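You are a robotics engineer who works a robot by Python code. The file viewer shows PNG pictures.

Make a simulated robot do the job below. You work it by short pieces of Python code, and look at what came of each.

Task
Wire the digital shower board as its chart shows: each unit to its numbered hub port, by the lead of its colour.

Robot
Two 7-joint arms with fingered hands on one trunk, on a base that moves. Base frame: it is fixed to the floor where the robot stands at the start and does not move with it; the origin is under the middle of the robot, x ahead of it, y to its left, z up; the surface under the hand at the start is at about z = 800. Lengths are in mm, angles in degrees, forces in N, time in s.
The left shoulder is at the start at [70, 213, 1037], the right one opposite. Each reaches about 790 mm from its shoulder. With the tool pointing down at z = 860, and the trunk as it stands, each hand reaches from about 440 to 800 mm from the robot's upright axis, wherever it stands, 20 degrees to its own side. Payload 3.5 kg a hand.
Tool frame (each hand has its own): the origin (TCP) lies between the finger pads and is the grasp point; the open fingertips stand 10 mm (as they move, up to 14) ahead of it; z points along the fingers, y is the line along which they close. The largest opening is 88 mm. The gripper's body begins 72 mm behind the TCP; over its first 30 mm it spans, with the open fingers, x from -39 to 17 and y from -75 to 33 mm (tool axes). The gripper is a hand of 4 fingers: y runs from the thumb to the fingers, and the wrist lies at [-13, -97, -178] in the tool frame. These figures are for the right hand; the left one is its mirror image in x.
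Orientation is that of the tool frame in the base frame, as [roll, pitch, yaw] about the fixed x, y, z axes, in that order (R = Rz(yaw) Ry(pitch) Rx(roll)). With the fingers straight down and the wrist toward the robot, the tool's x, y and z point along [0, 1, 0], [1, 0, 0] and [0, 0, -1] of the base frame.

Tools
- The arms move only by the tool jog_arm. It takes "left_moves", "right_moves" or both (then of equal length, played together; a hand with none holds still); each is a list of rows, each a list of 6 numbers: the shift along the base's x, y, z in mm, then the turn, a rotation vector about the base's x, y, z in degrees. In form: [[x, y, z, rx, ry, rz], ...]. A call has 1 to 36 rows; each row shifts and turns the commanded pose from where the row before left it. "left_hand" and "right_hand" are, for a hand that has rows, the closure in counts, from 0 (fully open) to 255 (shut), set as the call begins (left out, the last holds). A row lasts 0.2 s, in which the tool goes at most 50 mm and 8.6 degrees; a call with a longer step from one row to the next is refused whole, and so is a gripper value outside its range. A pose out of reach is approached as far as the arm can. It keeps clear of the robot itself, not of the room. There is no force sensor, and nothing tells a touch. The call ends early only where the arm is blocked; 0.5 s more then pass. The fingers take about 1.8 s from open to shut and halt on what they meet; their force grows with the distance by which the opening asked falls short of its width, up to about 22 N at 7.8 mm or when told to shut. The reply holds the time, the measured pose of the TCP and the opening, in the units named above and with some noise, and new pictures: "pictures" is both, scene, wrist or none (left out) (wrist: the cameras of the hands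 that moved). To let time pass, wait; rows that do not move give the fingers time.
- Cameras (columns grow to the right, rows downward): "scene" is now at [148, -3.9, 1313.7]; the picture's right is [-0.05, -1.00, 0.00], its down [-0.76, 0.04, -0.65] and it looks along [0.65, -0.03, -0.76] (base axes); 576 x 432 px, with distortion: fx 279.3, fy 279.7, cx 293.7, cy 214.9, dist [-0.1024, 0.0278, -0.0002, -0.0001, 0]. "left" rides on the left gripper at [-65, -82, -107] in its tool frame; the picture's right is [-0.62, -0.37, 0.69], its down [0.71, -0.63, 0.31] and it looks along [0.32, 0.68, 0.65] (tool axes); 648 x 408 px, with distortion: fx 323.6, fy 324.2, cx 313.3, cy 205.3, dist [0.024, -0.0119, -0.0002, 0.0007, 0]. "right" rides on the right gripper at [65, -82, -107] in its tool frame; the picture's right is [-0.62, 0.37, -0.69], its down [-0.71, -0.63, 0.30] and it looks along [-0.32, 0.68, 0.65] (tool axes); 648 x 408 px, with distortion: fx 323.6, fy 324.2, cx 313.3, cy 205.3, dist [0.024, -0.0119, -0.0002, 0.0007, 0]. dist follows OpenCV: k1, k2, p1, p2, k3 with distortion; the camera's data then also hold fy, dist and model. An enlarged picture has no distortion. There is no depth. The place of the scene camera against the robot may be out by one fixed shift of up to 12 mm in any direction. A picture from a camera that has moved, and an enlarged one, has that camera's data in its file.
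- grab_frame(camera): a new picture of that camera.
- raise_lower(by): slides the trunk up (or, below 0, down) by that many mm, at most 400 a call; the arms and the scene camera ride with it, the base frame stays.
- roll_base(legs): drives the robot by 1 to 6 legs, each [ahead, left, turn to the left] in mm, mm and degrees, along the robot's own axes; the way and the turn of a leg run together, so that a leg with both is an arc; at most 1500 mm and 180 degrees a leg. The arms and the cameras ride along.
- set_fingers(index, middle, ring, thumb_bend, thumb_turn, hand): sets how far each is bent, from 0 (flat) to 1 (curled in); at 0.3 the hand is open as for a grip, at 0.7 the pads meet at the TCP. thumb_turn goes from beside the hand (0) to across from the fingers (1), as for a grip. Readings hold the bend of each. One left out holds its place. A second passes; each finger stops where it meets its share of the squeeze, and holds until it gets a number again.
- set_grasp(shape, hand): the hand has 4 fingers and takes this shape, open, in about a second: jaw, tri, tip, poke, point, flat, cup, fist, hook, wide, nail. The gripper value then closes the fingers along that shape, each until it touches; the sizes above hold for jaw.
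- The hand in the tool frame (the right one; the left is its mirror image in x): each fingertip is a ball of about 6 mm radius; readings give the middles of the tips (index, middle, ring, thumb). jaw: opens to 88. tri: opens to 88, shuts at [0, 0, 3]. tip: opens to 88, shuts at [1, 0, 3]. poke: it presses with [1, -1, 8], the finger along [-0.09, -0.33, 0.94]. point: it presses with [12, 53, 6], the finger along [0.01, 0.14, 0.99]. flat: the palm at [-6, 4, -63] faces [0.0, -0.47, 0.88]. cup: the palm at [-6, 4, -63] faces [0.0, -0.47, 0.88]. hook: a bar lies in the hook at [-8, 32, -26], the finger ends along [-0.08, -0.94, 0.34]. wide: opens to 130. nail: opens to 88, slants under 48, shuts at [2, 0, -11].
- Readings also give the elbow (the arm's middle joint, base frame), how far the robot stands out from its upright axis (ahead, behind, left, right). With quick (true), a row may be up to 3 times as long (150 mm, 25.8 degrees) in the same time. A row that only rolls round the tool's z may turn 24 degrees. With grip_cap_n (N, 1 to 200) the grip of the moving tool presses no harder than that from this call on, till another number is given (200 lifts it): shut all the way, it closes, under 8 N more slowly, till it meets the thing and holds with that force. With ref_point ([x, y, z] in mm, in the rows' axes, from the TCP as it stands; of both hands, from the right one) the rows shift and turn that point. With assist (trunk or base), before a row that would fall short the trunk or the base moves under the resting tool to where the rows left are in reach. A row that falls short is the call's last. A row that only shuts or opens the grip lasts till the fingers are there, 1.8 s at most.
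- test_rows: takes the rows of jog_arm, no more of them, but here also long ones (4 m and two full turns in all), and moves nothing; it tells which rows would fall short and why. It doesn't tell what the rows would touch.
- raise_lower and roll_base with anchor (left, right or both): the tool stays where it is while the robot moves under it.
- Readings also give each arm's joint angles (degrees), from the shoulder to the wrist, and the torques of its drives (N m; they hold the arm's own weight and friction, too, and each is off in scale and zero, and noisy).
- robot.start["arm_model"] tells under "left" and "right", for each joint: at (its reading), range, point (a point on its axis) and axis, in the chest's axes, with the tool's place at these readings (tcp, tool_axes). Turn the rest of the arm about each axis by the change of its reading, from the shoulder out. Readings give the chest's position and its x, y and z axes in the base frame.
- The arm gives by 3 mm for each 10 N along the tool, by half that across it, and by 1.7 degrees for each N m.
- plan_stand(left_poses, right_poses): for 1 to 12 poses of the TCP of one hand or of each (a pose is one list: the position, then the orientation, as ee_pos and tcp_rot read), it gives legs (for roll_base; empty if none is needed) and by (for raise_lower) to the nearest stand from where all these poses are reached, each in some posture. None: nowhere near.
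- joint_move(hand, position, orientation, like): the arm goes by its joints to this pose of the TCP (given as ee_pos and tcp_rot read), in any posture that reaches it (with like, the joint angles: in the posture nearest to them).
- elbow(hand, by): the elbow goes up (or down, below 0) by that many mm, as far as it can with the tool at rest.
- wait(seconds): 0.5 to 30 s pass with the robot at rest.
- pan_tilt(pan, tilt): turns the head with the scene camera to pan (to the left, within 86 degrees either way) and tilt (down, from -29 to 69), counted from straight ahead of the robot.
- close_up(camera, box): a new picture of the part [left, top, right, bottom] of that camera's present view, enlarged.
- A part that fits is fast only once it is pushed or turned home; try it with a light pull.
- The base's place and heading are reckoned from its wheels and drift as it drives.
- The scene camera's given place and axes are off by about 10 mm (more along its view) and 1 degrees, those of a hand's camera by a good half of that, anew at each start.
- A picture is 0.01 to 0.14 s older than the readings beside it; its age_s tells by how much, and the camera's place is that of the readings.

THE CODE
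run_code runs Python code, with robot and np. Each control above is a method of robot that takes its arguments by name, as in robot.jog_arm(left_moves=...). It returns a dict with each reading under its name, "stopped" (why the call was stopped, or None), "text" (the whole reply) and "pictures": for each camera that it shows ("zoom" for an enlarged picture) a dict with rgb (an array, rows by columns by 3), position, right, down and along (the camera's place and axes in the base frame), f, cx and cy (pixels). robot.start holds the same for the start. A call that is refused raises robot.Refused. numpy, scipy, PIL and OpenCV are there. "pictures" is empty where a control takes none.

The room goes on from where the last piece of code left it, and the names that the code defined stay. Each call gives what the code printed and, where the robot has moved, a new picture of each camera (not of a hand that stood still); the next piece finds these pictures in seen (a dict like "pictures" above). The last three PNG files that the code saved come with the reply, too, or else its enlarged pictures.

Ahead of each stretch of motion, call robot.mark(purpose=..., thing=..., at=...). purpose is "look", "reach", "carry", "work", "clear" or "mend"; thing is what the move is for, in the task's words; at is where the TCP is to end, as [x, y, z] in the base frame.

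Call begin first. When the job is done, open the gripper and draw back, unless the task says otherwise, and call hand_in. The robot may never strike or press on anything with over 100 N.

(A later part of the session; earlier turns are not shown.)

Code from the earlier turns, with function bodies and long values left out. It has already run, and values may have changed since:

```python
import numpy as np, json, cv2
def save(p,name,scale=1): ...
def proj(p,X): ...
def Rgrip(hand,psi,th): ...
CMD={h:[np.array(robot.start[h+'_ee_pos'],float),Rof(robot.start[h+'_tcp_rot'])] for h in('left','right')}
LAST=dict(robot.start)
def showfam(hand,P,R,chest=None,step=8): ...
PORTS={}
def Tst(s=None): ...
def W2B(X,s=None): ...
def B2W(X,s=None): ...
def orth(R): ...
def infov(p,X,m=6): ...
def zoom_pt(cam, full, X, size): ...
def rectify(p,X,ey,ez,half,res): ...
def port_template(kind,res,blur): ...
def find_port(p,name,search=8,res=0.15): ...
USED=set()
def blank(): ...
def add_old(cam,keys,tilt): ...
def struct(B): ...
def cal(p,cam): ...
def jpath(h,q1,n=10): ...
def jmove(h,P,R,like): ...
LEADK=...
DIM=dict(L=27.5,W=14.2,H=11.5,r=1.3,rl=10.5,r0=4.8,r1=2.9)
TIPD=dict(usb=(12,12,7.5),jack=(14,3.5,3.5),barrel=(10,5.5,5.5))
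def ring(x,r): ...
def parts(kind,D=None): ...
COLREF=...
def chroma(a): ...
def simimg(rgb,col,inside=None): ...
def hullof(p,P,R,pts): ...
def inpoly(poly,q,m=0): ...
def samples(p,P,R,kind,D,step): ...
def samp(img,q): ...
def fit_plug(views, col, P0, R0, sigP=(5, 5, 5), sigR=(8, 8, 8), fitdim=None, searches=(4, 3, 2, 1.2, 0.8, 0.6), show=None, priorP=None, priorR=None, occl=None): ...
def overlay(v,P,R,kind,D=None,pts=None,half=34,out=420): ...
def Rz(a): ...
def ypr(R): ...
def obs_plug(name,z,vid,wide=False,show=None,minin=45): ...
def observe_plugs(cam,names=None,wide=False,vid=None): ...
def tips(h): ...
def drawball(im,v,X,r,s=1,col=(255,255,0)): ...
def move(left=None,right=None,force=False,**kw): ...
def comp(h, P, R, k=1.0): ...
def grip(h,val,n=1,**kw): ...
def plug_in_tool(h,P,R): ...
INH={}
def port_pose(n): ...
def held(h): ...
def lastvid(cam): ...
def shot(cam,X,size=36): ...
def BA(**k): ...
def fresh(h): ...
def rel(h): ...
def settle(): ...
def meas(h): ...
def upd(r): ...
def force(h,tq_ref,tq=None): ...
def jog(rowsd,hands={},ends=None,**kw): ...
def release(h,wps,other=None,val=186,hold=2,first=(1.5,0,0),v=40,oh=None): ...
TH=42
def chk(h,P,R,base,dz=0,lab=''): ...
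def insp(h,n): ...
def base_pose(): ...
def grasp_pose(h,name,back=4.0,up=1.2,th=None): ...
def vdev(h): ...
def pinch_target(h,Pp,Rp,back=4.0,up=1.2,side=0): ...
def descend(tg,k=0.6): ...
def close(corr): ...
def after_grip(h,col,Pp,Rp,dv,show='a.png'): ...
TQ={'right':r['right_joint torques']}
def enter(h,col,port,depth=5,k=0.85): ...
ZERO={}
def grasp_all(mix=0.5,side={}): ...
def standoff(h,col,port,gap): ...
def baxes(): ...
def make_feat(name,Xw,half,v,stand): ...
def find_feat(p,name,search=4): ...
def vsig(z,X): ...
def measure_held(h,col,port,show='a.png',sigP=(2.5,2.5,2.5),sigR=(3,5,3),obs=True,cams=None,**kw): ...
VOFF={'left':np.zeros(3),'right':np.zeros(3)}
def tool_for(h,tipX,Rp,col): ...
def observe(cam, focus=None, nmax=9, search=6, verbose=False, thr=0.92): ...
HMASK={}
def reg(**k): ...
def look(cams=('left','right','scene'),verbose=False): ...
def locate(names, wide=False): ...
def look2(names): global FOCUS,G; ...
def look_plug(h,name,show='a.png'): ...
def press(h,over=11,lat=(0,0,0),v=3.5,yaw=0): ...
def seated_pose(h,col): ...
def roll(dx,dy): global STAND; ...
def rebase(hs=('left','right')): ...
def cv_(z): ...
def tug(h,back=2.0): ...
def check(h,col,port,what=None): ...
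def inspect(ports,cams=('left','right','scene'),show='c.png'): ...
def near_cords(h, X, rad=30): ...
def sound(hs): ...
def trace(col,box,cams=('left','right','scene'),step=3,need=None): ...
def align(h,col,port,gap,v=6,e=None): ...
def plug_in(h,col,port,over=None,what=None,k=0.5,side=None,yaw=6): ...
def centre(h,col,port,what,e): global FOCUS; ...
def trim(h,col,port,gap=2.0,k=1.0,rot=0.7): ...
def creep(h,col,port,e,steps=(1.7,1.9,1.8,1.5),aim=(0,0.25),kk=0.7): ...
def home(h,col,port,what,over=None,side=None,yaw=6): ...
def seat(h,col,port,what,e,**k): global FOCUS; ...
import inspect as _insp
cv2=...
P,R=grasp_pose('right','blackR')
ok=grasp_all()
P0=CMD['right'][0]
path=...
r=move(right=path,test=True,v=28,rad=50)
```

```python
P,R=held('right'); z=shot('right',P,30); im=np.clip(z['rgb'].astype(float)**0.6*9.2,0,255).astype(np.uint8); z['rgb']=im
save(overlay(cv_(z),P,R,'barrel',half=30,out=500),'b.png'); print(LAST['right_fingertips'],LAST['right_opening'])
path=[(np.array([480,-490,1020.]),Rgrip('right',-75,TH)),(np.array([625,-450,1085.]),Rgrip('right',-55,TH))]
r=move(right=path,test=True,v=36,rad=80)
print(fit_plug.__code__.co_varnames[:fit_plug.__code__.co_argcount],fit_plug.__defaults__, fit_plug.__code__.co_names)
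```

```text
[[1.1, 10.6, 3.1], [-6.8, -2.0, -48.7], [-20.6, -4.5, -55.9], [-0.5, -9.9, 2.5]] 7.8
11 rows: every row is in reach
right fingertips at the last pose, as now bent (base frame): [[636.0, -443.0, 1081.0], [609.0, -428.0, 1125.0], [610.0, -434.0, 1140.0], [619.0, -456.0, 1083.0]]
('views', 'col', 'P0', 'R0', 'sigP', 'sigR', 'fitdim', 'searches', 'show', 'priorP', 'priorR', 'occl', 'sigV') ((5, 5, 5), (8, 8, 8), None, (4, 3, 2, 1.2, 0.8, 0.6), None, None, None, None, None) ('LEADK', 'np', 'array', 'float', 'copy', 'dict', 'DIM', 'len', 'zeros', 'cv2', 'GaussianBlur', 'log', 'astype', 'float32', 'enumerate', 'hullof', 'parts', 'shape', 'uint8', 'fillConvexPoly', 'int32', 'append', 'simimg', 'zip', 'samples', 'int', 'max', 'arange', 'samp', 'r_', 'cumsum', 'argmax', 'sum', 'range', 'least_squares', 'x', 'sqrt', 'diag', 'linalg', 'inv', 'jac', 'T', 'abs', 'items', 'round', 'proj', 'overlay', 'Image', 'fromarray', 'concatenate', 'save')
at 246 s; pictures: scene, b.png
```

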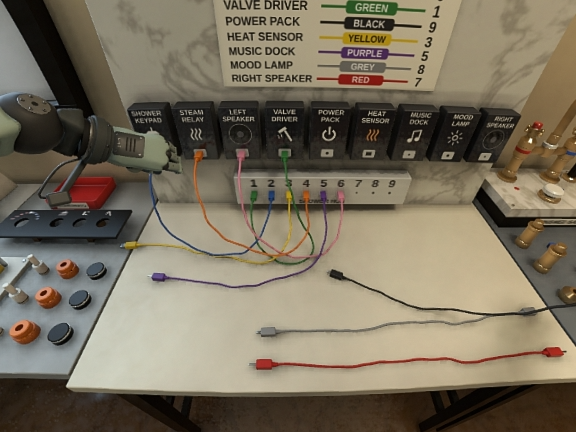

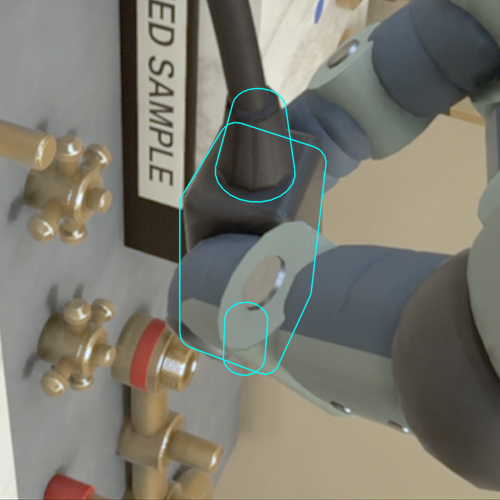

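```python
robot.mark(purpose='carry',thing='black lead, plug to hub port 9',at=[676,-180,875])
move(right=path,v=38,rad=80)
z=shot('scene',W2B(np.array([500,-60,805.])),200); save(z['rgb'],'a.png')
```

```text
right P [ 625.92 -447.72 1084.01] err [ 0.92  2.28 -0.99] rot err [ 0.81 -0.52  0.4 ] open 7.7 q [136.1, 24.7, -37.7, 42.2, -42.5, -28.6, -45.7] elbow [240.2, -267.1, 1206.0]
t 248.6 base [-25.8, 85.9, 0.0] chest [-23.8, 84.9, 1038.0] stopped None
at 249 s; pictures: scene, right, a.png
```

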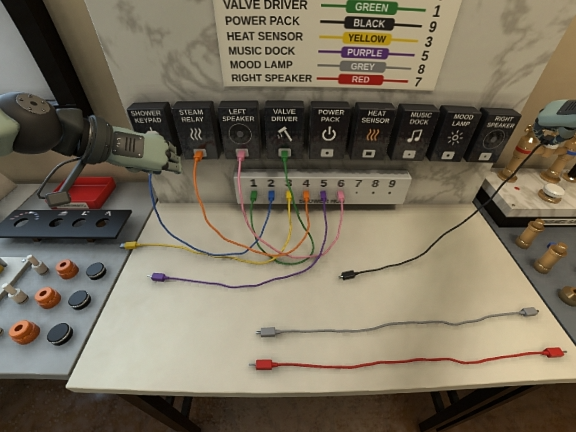

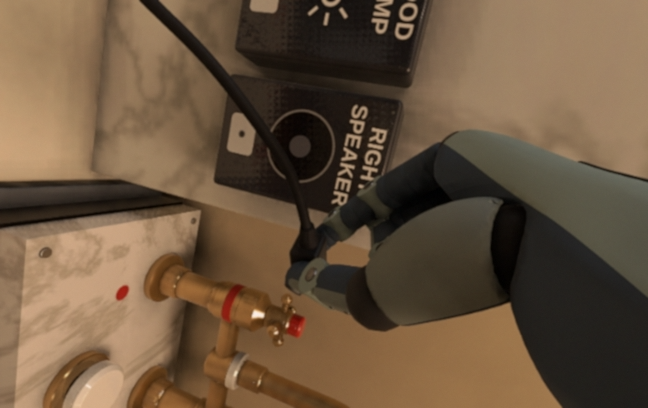

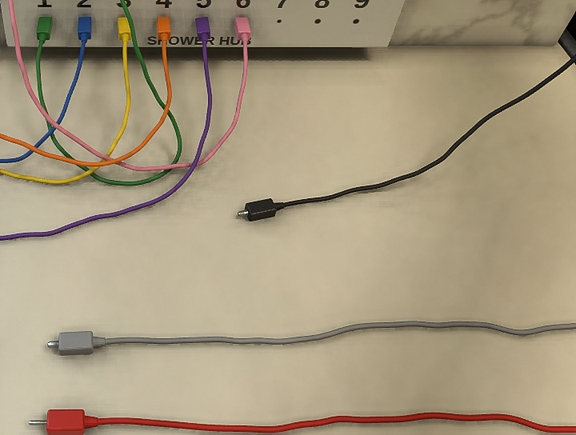

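```python
Ps,Rs=standoff('right','black','H9',10)
robot.mark(purpose='carry',thing='black lead, plug to hub port 9',at=[float(x) for x in Ps.round()])
move(right=[(np.array([630,-330,945.]),Rgrip('right',-48,TH)),(Ps+[-22,-14,26],Rgrip('right',-6,TH)),(Ps+[0,0,1],Rs)],v=40,rad=40)
FOCUS=[W2B(PORTS['H9'])]
e=measure_held('right','black','H9',sigP=(3,3,3))
```

```text
right P [ 676.28 -181.18  873.34] err [ 2.6  -0.64 -1.96] rot err [0.55 0.57 0.25] open 7.7 q [100.9, 22.2, -10.9, 25.3, -69.0, -24.2, -71.2] elbow [316.3, -244.6, 1061.3]
t 252.1 base [-25.8, 85.9, 0.0] chest [-21.8, 84.7, 1036.5] stopped None
reg: chi 0.40 max 1.5 stand [-0.14 -0.99] 0.04 | l 20 [ 0.1 -0.5 -0.5] [ 0.03 -0.08  0.07] r 8 [-0.6 -0.   0.3] [ 0.03 -0.05  0.19] s 19 [ 0.1 -0.1  0.1] [-0.    0.01  0.05]
black H9 TIP [-7.46  0.85  0.5 ] ypr [ 0.8 -2.3  0.1] in tool [-3.   0.2  6.7] chg [-0.5  0.9  0.2] n 125 156 sd [0.3 0.3 0.2 0.7 0.2 0.4] sv [0.3 0.3 0.3] off [ 0.1  0.2  0.  -0.2 -0.2 -0. ]
at 252 s; pictures: scene, right, a.png
```

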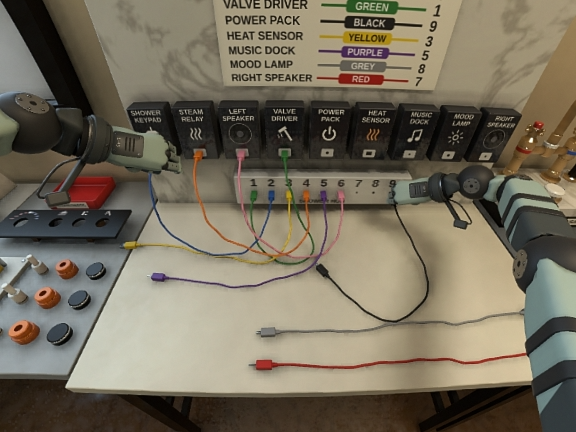

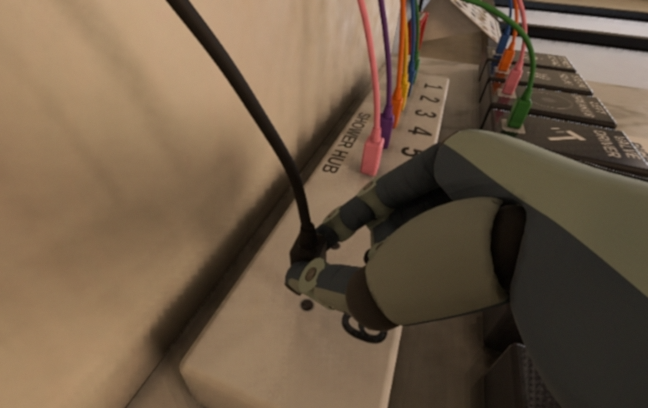

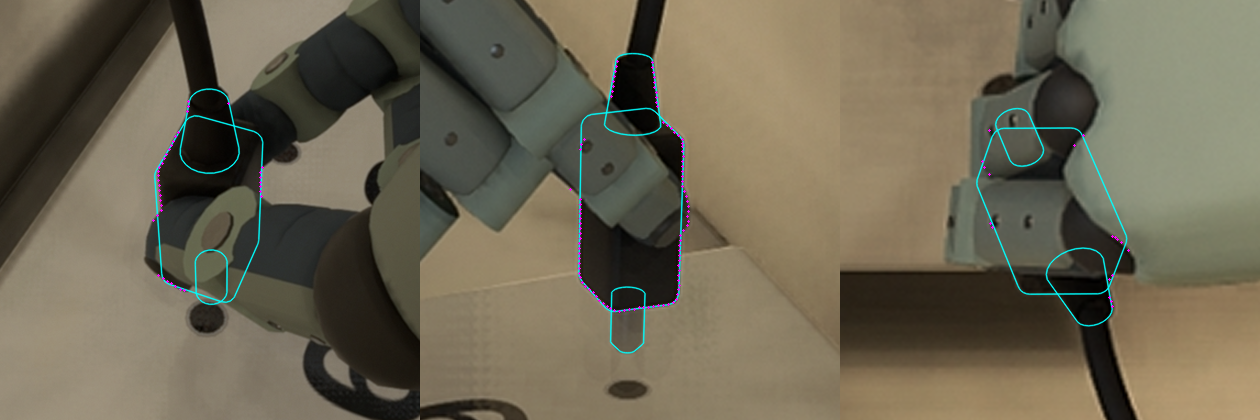

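```python
r=move(right=[(CMD['right'][0]+[27,0,0],Rz(5)@CMD['right'][1])],v=3.5,test=True)
print(robot.start['arm_model']['right'])
z=shot('scene',W2B(np.array([480,-60,805.])),170); save(z['rgb'],'a.png')
```

```text
10 rows: every row is in reach
right fingertips at the last pose, as now bent (base frame): [[702.0, -169.0, 872.0], [674.0, -186.0, 915.0], [680.0, -187.0, 930.0], [705.0, -189.0, 873.0]]
{'at': [167.77, -3.47, 24.54, 63.04, 39.85, -64.18, -17.93], 'range': [[-66.0, 170.0], [-23.0, 147.0], [-147.0, 147.0], [2.0, 144.0], [-84.0, 84.0], [-115.0, 115.0], [-172.0, 172.0]], 'point': [[67.5, -146.0, 0.2], [67.5, -213.5, 0.2], [86.0, -208.2, 86.6], [154.8, -183.8, 282.0], [344.3, -99.8, 365.6], [412.6, -119.8, 378.0], [445.9, -119.8, 334.2]], 'axis': [[0.0, -1.0, -0.0006], [0.9778, 0.0001, -0.2095], [0.2091, 0.0599, 0.9761], [-0.4176, 0.908, 0.0337], [0.2146, 0.1346, -0.9674], [-0.2452, -0.9513, -0.1868], [0.6049, 0.0004, -0.7963]], 'slides': [False, False, False, False, False, False, False], 'tcp': [510.2, -107.1, 200.6], 'tool_axes': [[0.0, 1.0, 0.0005], [1.0, 0.0, 0.0038], [0.0038, 0.0005, -1.0]]}
at 252 s; pictures: scene, a.png
```

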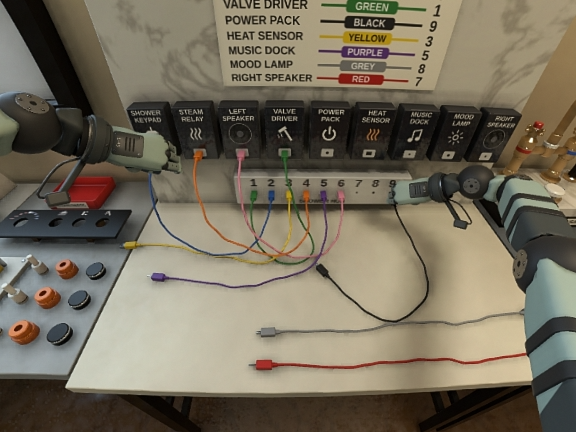

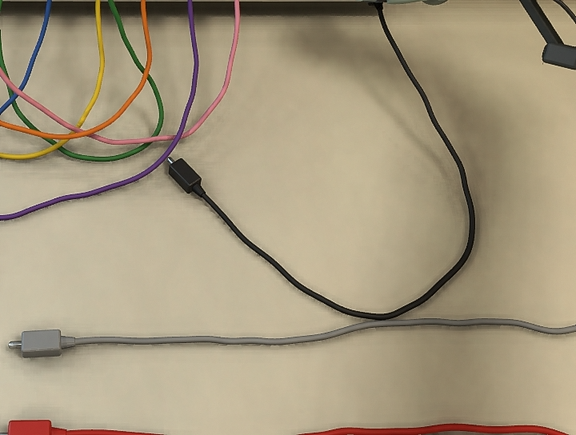

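```python
def enter(h,col,port,e,n=6):
    """small straight steps to the mouth of the socket and 2 mm into it"""
    X,Rp=port_pose(port); TQ[h]=LAST[h+'_joint torques']
    for i in range(n):
        if e[0]>1.2: break
        off=np.array([0,-e[1],0.15-e[2]]); bad=abs(off).max()
        if e[0]<-2.2: d=np.array([-e[0]-1.3,0,0])+0.75*off
        elif bad<0.85: d=np.array([2.0-min(e[0],0.5),0,0])+0.4*off
        else: d=np.array([np.clip(-e[0]-0.9,-0.5,1.0),0,0])+0.7*off
        move(**{h:[(CMD[h][0]+Rp@d,None)]},v=1.3,quiet=True); e0=e; e=measure_held(h,col,port,sigR=(2,3,1))
        if d[0]>1.8 and e0[0]>-2.2 and e[0]<0.6: print('did not enter'); return False,e
    if e[0]>0.9 and abs(e[1])<1.6 and abs(e[2])<1.6:
        ZERO[h]=CMD[h][0]+Rp[:,0]*(TIPD[LEADK[col]][0]+0.2-e[0]-0.4); return True,e
    return False,e
robot.mark(purpose='work',thing='black lead, plug into hub port 9',at=[float(x) for x in (W2B(PORTS['H9'])+[-20,0,4]).round()])
trim('right','black','H9',gap=4.0,k=0.9,rot=0.8); e=measure_held('right','black','H9',sigR=(2,3,1))
ok,e=enter('right','black','H9',e); print(ok)
```

```text
trim [ 3.17 -0.48  0.44]
reg: chi 0.41 max 1.5 stand [-0.34 -1.19] 0.0 | l 20 [ 0.3 -0.5 -0.4] [ 0.04 -0.08  0.04] r 10 [0.6 0.2 0.1] [ 0.    0.05 -0.03] s 19 [ 0.  -0.1  0. ] [0.   0.01 0.02]
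black H9 TIP [-5.59  2.33  0.45] ypr [ 0.2 -0.8  0.3] in tool [-3.1  0.   7.5] chg [-0.1 -0.2  0.8] n 128 167 sd [0.2 0.2 0.2 0.7 0.2 0.4] sv [0.3 0.3 0.3] off [ 0.2  0.2  0.1 -0.2 -0.1  0.1]
reg: chi 0.43 max 1.5 stand [-0.23 -1.18] 0.01 | l 20 [ 0.3 -0.5 -0.4] [ 0.04 -0.07  0.04] r 10 [-1.3  1.2  0.2] [-0.02  0.01  0.02] s 19 [-0.  -0.1  0.1] [0.   0.01 0.02]
black H9 TIP [-2.18 -0.25 -0.58] ypr [-0.5 -0.4  0.8] in tool [-2.7 -0.1  7.3] chg [ 0.5 -0.1 -0.2] n 134 167 sd [0.2 0.2 0.2 0.7 0.2 0.4] sv [0.3 0.3 0.3] off [ 0.2  0.2  0.1 -0.3 -0.1 -0. ]
reg: chi 0.44 max 1.5 stand [-0.1 -1.1] 0.0 | l 19 [ 0.4 -0.4 -0.3] [ 0.04 -0.07  0.03] r 8 [-1.1  0.4  0.2] [0.11 0.04 0.13] s 19 [ 0.1 -0.1  0. ] [0.   0.01 0.02]
black H9 TIP [ 1.61 -0.22 -0.15] ypr [-1.  -1.   3.1] in tool [-1.8 -0.   6.3] chg [ 0.9  0.  -1. ] n 135 173 sd [0.2 0.2 0.2 0.8 0.2 0.4] sv [0.3 0.3 0.3] off [ 0.1  0.2  0.  -0.3 -0.2 -0. ]
True
at 257 s; pictures: scene, right, a.png
```

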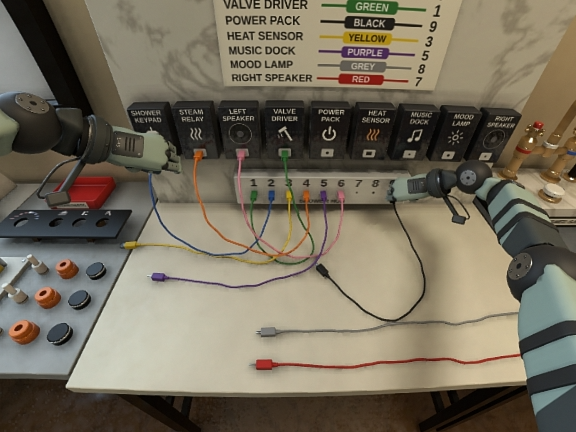

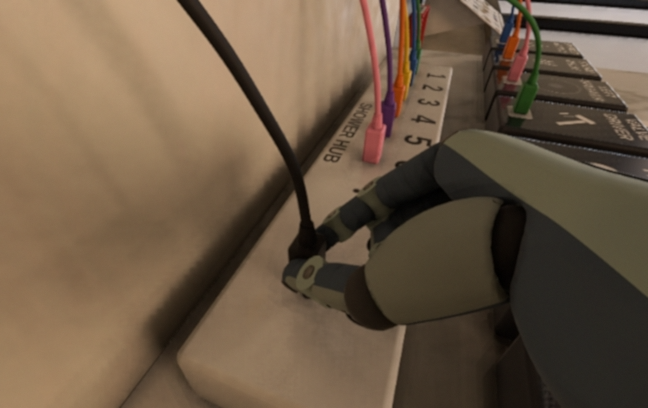

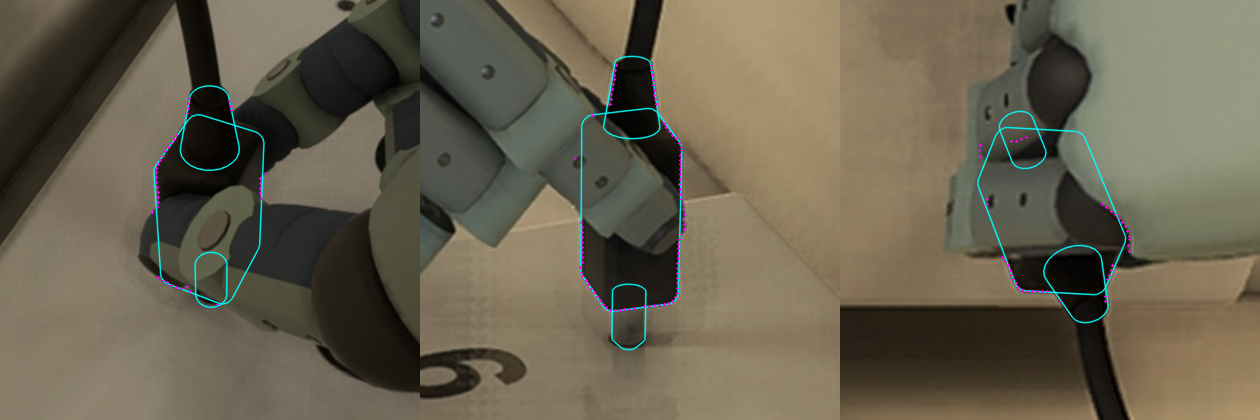

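```python
X=W2B(PORTS['H9']); z=shot('left',X-[8,0,0],14); v=cv_(z); im=z['rgb']; uv=proj(v,X)[0]
h=70; c=uv.astype(int); crop=im[max(0,c[1]-h-20):c[1]+h-30,c[0]-h:c[0]+h]; crop=cv2.resize(np.clip(crop*1.7,0,255).astype(np.uint8),None,fx=5,fy=5,interpolation=cv2.INTER_CUBIC)
save(crop,'b.png'); print(force('right',TQ['right']),meas('right')[0]-CMD['right'][0],LAST['right_fingertips'],LAST['right_joint angles'])
```

```text
[ 1.46 -1.72  0.58] [ 1.75  0.92 -1.78] [[0.8, 9.6, 3.0], [-7.3, -1.5, -49.6], [-20.6, -4.5, -55.9], [2.6, -9.8, 1.7]] [96.7, 24.6, 11.0, 20.9, -57.9, -43.1, -79.6]
at 257 s; pictures: b.png
```

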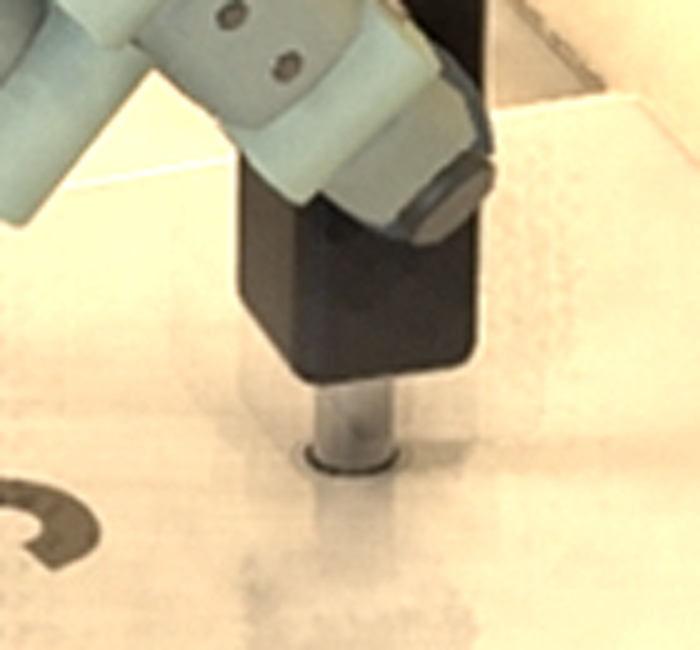

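```python
print(home('right','black','H9','hub port 9',over=8.0,yaw=4)); print(LAST['right_joint angles'])
```

```text
force [19.01 -0.21  0.77] err [-6.01  1.9   0.  ] [0.8, 9.6, 3.0] [4.0, -10.2, 1.8]
reg: chi 0.48 max 2.1 stand [-0.2  -1.19] -0.02 | l 19 [-0.8 -1.1 -0.7] [ 0.01 -0.08 -0.01] r 12 [ 1.1 -0.  -0.6] [0.04 0.02 0.09] s 20 [-0.   0.4  0.1] [-0.01  0.01 -0.03]
black H9 TIP [10.19 -0.22  0.15] ypr [-0.3 -0.   6. ] in tool [-0.1  0.4  5.8] chg [ 1.7  0.5 -0.5] n 124 160 sd [0.2 0.2 0.2 0.8 0.2 0.3] sv [0.2 0.3 0.3] off [0.1 0.  0.1 0.  0.1 0.1]
pull force [-6.84  1.89  2.66] err [ 1.16  0.63 -0.76]
reg: chi 0.50 max 2.1 stand [-0.09 -1.33] -0.03 | l 19 [-0.   0.5  0.5] [ 0.04 -0.07  0.09] r 9 [ 0.4 -0.3 -1.3] [0.1  0.15 0.05] s 19 [ 0.   0.3 -0. ] [-0.   -0.01 -0.03]
black H9 TIP [10.52 -1.11 -0.44] ypr [0.2 0.7 0.8] in tool [-3.7 -0.4  7.5] chg [-3.6 -0.8  1.7] n 117 166 sd [0.3 0.2 0.2 0.7 0.2 0.5] sv [0.2 0.3 0.3] off [ 0.1  0.1 -0.   0.  -0.1  0.2]
HOLDS
True
[102.5, 27.1, 19.6, 34.6, -40.8, -45.8, -97.5]
at 260 s; pictures: scene, right, a.png
```

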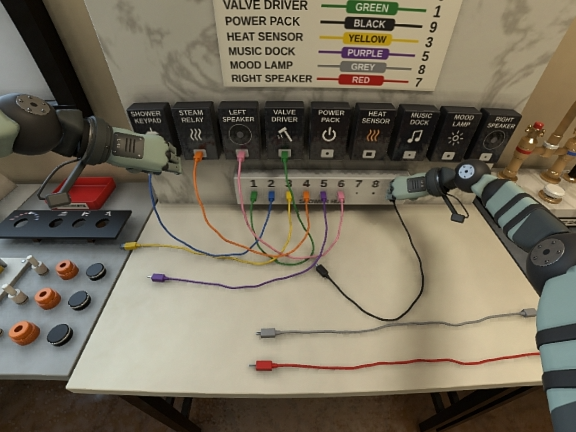

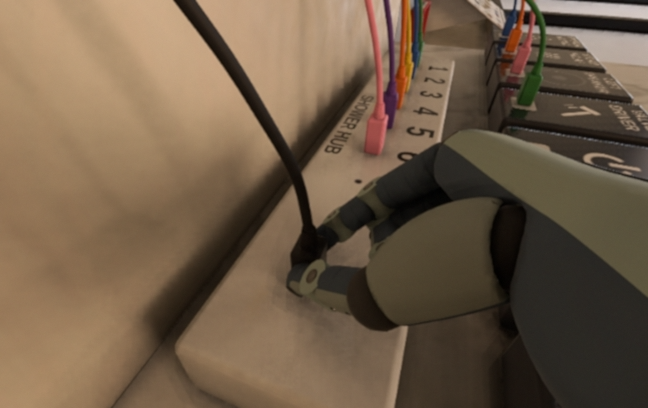

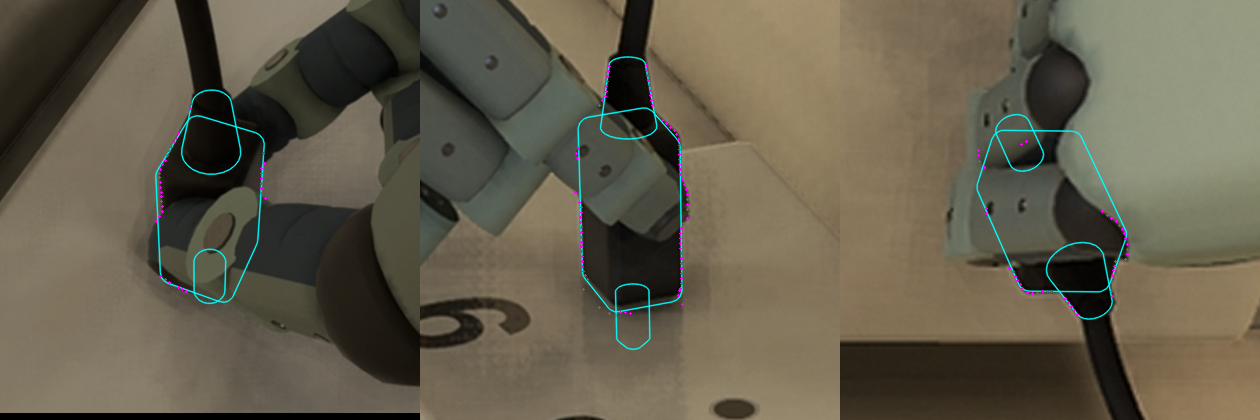

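```python
USED.add('H9')
robot.mark(purpose='clear',thing='black lead in hub port 9',at=[590,-185,990])
release('right',[(np.array([590,-185,990.]),Rgrip('right',-15,TH))],first=(1.5,0,0))
look(); inspect(['H9','H5'])
X=W2B(PORTS['H9']); ims=[]
for c in ('left','right'):
    z=shot(c,X-[12,0,0],26); v=cv_(z); uv=proj(v,X-[10,0,0])[0].astype(int); im=z['rgb']; h=int(26*v['f']/np.linalg.norm(X-v['position'])); h=min(h,uv[1],uv[0],im.shape[0]-uv[1]-1)
    ims.append(cv2.resize(np.clip(im[uv[1]-h:uv[1]+h,uv[0]-h:uv[0]+h]*1.7,0,255).astype(np.uint8),(450,450),interpolation=cv2.INTER_CUBIC))
save(np.concatenate(ims,1),'b.png')
for b in [(-100,-143),(-125,-143),(-150,-143)]:
    chk('left',*grasp_pose('left','greyL'),b,lab='gL'); chk('right',*grasp_pose('right','greyR'),b,lab='gR')
for b in [(0,-143),(0,-217),(-20,-217)]:
    chk('left',*insp('left','H8'),b,lab='H8'); chk('right',*insp('right','U8'),b,lab='U8')
```

```text
right P [ 591.02 -182.54  990.43] err [1.02 2.46 0.43] rot err [ 0.77 -0.08  0.55] open 23.7 q [150.8, 20.4, -9.9, 93.1, -32.1, -16.7, -92.6] elbow [202.7, -237.5, 1262.2]
t 262.4 base [-25.8, 85.9, 0.0] chest [-21.4, 84.9, 1037.9] stopped None
reg: chi 0.52 max 2.1 stand [-0.06 -1.27] -0.04 | l 19 [-0.3 -0.   0.3] [-0.04  0.03 -0.04] r 10 [-0.7 -0.  -0.5] [ 0.04  0.18 -0.06] s 20 [ 0.1  0.1 -0.2] [ 0.   -0.01 -0.02]
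H9 black gap -0.27 +-0.2 lat [-0.52  0.  ] [ 1.8  0.2 -0.1] ['l', 'r', 's'] 265
H5 purple gap -0.05 +-0.2 lat [0.05 0.01] [ -0.2   0.2 -10.9] ['l', 'r', 's'] 272
gL left (-100, -143) 0 [(19, [129, -3, 25, 122, 65, 18, 8], [215, 41, 1203])]
gR right (-100, -143) 0 [(23, [129, 0, 23, 120, 61, 23, -1], [216, -346, 1203])]
gL left (-125, -143) 0 [(21, [128, -2, 24, 116, 63, 17, 2], [194, 46, 1198])]
gR right (-125, -143) 0 [(24, [128, 1, 23, 114, 59, 21, -7], [196, -353, 1196])]
gL left (-150, -143) 0 [(22, [126, -1, 24, 110, 62, 16, -4], [174, 51, 1191])]
gR right (-150, -143) 0 [(26, [126, 3, 24, 107, 58, 20, -12], [176, -358, 1188])]
H8 left (0, -143) 0 [(33, [109, 10, 45, 61, 4, -17, -114], [355, 99, 1116])]
U8 right (0, -143) 0 [(46, [124, 25, 40, 62, 4, -37, -117], [311, -466, 1172])]
H8 left (0, -217) 0 [(42, [112, 19, 41, 65, -1, -21, -117], [344, 72, 1123])]
U8 right (0, -217) 0 [(41, [122, 18, 45, 62, 8, -32, -114], [323, -503, 1174])]
H8 left (-20, -217) 0 [(38, [108, 15, 40, 56, -2, -25, -116], [332, 56, 1108])]
U8 right (-20, -217) 0 [(37, [119, 14, 44, 52, 6, -36, -113], [315, -484, 1160])]
at 262 s; pictures: scene, right, c.png, b.png
```

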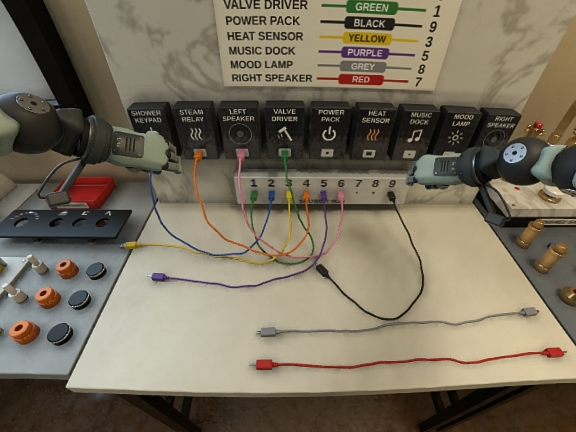

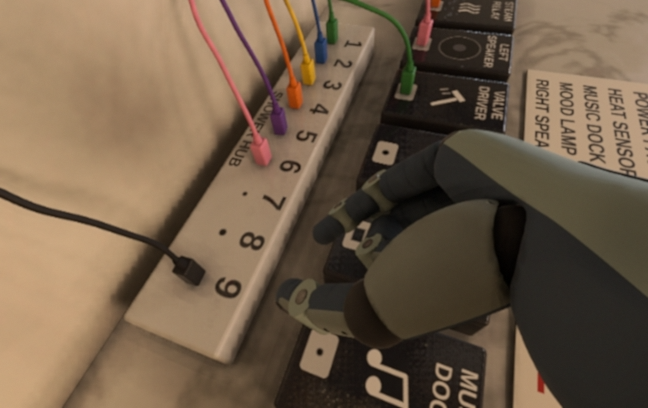

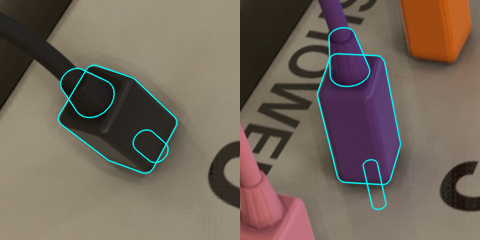

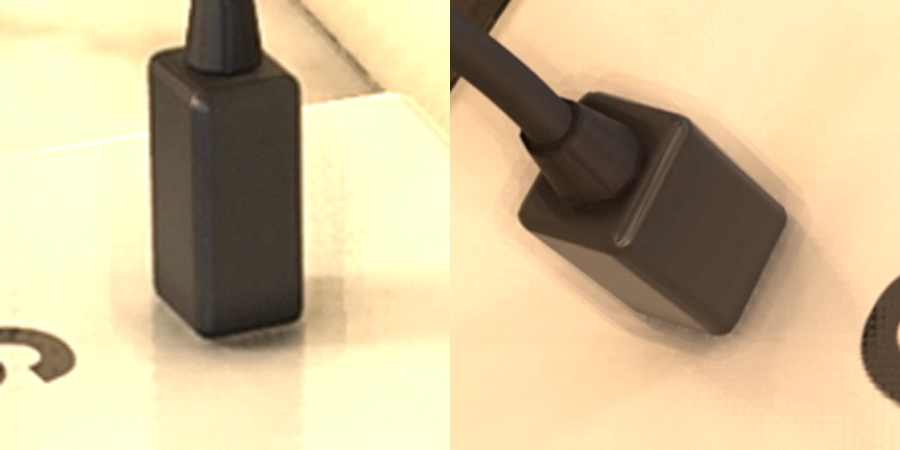

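```python
P,R=grasp_pose('left','greyL')
robot.mark(purpose='reach',thing='grey lead, both plugs',at=[float(x) for x in P.round()])
roll(-100,-229); rebase(); locate(['greyL','greyR'])
PL,RL=grasp_pose('left','greyL'); PR,RR=grasp_pose('right','greyR')
print(PL,PR,CMD['left'][0],CMD['right'][0])
r=move(left=[(PL+[10,-5,100],RL),(PL+[0,0,28],RL)],right=[(PR+[10,5,100],RR),(PR+[0,0,28],RR)],v=45,w=8.2,test=True)
```

```text
base [-124.8 -138.7   -0. ] None
view 325 scene U5 d4 d6 U6 d3 d7 i5 n5 i6 n6 H7 t2 t0 H8 d8 d9 i4 n4 i3 U7 i7 n7 U8 n3 i2 n2 i8 n8 U9 i9 n1 n9
reg: chi 0.38 max 1.0 stand [ 2.57 -2.49] -0.13 | s 32 [-0.   0.  -0.2] [-0.01 -0.03  0.01]
greyL NOT FOUND 26 moved [0.03 0.36] yaw 93.6
greyR ok 101 moved [-0.14 -0.  ] yaw -88.1
[371.66 123.12 809.45] [ 392.64 -415.88  809.45] [ 448.39   78.5  1051.49] [ 492.01 -410.75  990.76]
14 rows: every row is in reach
left fingertips at the last pose, as now bent (base frame): [[389.0, 126.0, 836.0], [369.0, 101.0, 873.0], [366.0, 107.0, 887.0], [353.0, 124.0, 836.0]]
right fingertips at the last pose, as now bent (base frame): [[411.0, -417.0, 836.0], [389.0, -394.0, 872.0], [386.0, -400.0, 887.0], [374.0, -418.0, 836.0]]
at 265 s; pictures: scene, right, left, c.png
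```

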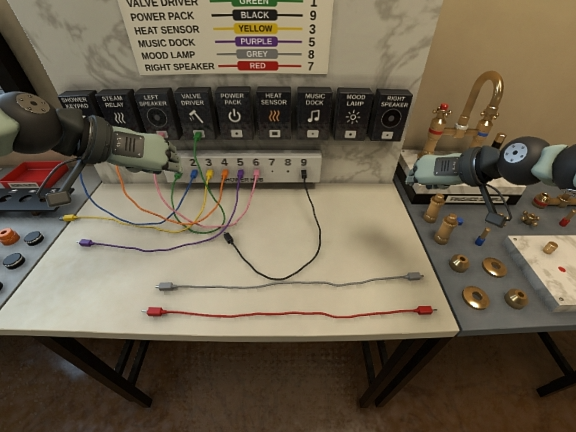

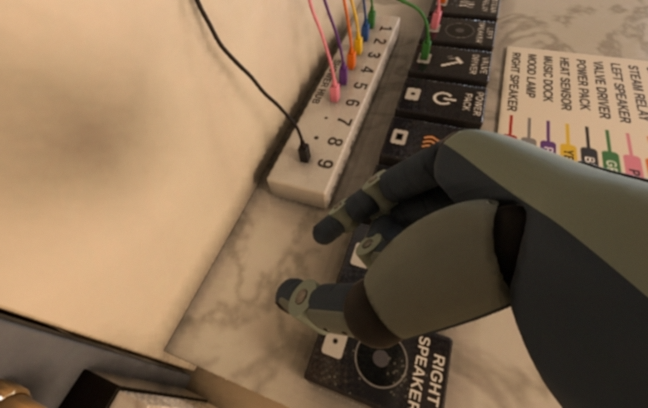

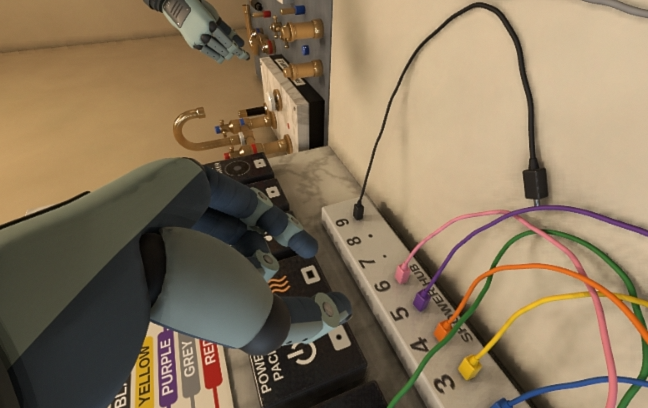

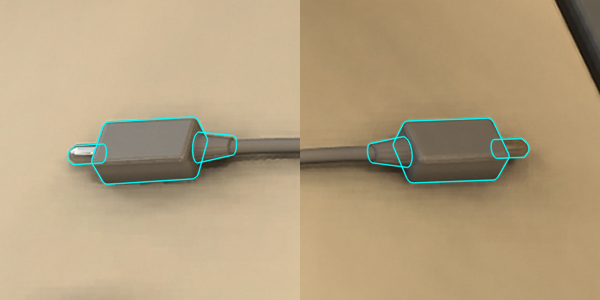

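```python
move(left=[(PL+[10,-5,100],RL),(PL+[0,0,28],RL)],right=[(PR+[10,5,100],RR),(PR+[0,0,28],RR)],v=45,w=8.2)
look2({'left':'greyL','right':'greyR'})
print(COLREF)
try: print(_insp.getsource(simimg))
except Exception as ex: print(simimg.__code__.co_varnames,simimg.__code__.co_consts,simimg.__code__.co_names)
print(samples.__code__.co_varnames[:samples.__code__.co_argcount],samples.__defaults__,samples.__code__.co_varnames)
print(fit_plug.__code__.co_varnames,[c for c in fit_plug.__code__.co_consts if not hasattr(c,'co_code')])
```

```text
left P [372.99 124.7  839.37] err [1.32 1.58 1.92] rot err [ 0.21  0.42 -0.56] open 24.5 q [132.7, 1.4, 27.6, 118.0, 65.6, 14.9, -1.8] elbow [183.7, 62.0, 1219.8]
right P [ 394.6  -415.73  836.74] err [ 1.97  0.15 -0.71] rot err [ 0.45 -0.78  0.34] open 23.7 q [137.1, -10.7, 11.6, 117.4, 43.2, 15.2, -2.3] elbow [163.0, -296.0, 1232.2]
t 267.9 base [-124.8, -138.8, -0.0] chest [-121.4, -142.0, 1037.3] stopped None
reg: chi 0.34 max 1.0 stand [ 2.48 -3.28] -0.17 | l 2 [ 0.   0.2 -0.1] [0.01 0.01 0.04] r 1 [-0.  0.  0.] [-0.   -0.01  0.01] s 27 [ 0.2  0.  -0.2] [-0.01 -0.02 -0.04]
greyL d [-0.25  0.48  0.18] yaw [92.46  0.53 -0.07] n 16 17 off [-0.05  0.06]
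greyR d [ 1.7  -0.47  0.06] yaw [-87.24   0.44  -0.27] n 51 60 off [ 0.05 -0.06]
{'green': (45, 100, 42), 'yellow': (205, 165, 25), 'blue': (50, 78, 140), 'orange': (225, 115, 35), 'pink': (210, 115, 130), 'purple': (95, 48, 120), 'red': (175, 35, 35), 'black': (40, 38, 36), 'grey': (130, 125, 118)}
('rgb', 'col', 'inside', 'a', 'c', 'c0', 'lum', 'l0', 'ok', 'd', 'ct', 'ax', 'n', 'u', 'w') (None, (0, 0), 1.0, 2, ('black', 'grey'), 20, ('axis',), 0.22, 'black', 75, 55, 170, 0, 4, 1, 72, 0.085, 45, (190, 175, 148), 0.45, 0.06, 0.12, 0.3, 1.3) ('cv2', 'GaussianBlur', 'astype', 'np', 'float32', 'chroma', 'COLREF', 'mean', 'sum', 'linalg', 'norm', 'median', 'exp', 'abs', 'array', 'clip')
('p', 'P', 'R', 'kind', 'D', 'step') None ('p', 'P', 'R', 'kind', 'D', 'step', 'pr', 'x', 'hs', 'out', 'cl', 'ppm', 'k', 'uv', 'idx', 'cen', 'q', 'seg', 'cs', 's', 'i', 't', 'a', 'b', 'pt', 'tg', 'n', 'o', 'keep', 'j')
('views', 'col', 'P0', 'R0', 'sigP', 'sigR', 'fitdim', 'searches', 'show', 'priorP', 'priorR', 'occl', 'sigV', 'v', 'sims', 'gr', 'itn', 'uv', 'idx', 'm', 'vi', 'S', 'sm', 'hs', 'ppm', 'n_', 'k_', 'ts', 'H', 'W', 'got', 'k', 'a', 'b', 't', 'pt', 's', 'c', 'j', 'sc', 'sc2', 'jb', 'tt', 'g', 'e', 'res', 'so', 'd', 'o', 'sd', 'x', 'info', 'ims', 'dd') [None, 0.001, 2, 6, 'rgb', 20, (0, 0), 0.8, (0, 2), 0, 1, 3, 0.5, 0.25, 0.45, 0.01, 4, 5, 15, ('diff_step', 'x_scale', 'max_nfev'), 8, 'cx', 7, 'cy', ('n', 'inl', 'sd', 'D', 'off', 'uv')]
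at 268 s; pictures: scene, right, left, a.png, b.png
```

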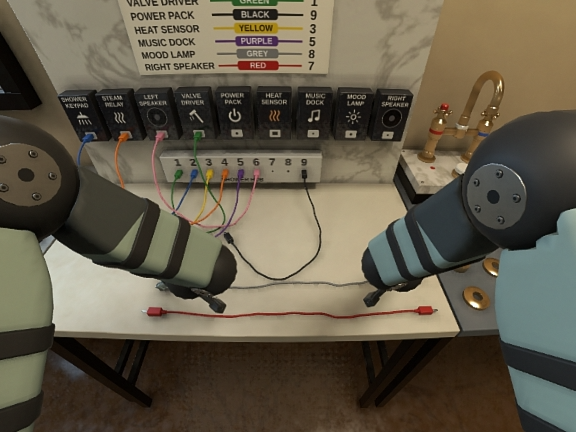

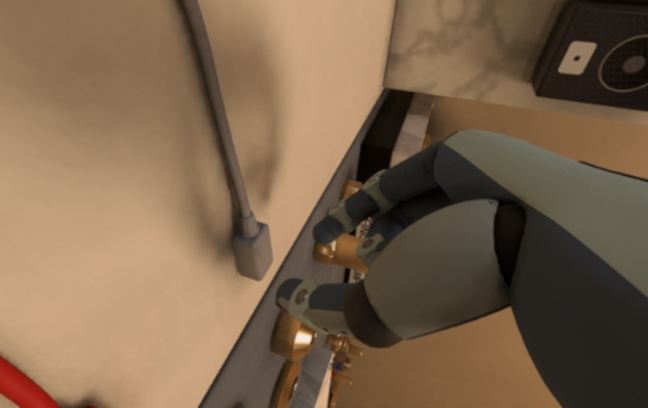

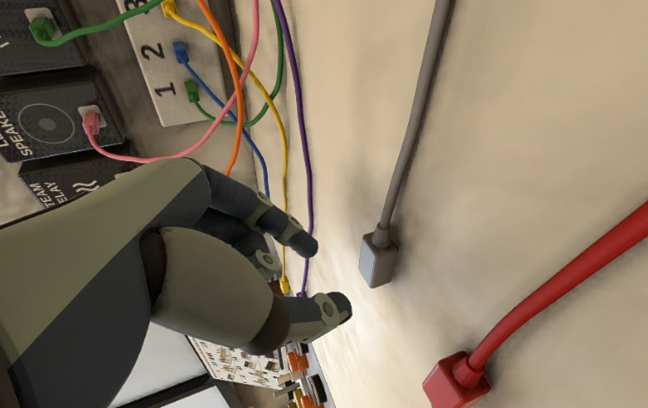

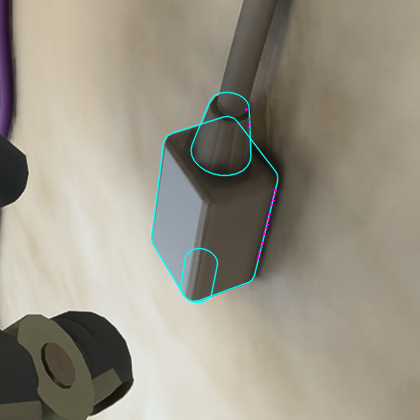

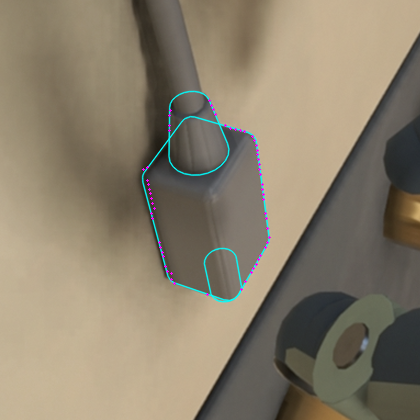

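```python
ok=grasp_all(); print(ok,sound(['left','right'])); VOFF['right']=np.zeros(3); VOFF['left']=np.zeros(3)
print(HMASK.keys(),{k:v.shape for k,v in HMASK.items()})
z=shot('left',held('left')[0],30); v=cv_(z); print(v.keys(), z.keys())
S=samples(v,*held('left'),'barrel',DIM,1.0); print(type(S),len(S),S[0] if isinstance(S,list) else [np.shape(s) for s in S])
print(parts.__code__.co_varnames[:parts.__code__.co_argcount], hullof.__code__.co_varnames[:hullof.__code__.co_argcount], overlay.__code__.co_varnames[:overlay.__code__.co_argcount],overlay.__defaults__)
pr=parts('barrel',DIM); print(type(pr),[np.shape(p) for p in pr])
```

```text
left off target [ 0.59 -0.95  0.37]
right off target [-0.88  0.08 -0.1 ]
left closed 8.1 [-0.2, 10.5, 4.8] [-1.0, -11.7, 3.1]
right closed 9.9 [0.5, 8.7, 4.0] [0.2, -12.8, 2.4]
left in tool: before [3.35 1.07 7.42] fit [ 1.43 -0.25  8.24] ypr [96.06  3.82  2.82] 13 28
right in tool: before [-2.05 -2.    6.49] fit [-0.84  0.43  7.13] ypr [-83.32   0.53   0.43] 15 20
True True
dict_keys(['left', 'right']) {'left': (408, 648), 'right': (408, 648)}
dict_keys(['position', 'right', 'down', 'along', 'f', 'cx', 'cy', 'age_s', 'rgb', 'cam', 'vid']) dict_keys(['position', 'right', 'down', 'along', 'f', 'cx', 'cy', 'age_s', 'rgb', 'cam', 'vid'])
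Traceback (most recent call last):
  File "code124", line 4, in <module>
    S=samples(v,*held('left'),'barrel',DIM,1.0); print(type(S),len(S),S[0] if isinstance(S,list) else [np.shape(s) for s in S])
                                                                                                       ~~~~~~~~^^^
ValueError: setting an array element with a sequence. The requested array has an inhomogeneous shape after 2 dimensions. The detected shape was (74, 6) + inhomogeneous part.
at 270 s; pictures: scene, right, left, a.png, b.png
```

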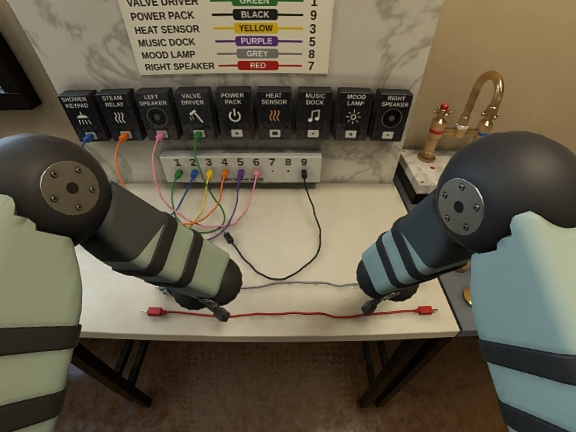

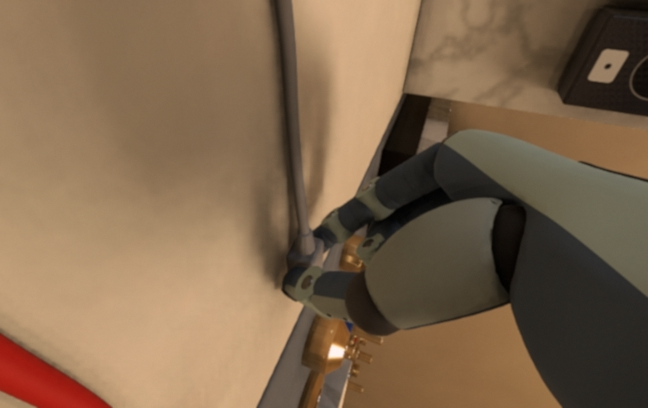

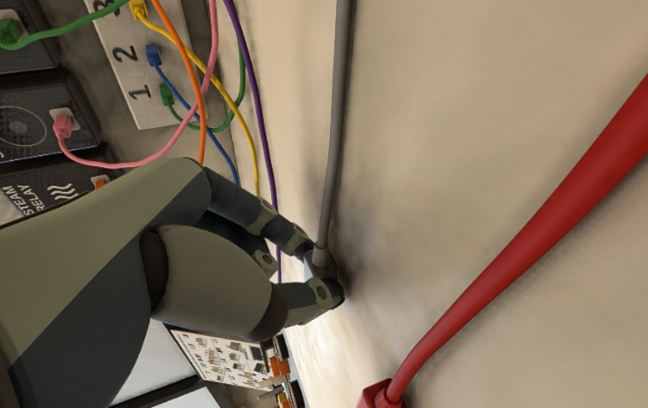

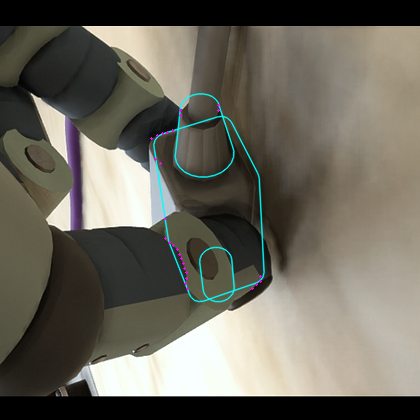

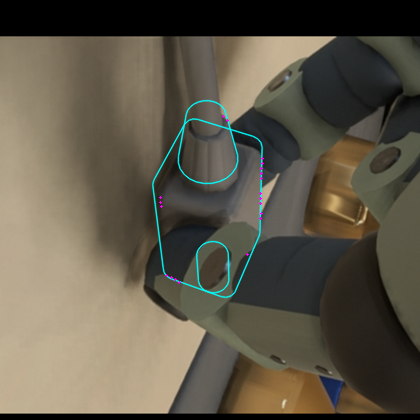

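```python
print(len(S),type(S[1]),S[0][0],S[2] if len(S)>2 else None)
pr=parts('barrel',DIM); print(type(pr),[np.shape(p) for p in pr],[ (np.min(p,0),np.max(p,0)) for p in pr])
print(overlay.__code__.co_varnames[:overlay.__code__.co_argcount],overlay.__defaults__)
for h in ('left','right'):
    Pp,Rp,dv,n=G[h]; p,Rt=plug_in_tool(h,Pp-dv,Rp); p[1]=-0.3; INH[h]=(p,Rt); print(h,p)
```

```text
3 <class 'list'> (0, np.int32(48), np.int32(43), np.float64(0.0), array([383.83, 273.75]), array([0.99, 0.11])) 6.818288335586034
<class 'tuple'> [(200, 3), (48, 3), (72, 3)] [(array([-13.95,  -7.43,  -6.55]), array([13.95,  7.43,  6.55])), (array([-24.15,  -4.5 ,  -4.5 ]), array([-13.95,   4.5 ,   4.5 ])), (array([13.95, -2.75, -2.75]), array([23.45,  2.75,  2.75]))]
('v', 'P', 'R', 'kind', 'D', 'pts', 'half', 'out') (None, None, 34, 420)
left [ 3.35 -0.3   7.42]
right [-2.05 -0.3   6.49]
at 270 s; pictures: none, as the robot has not moved
```

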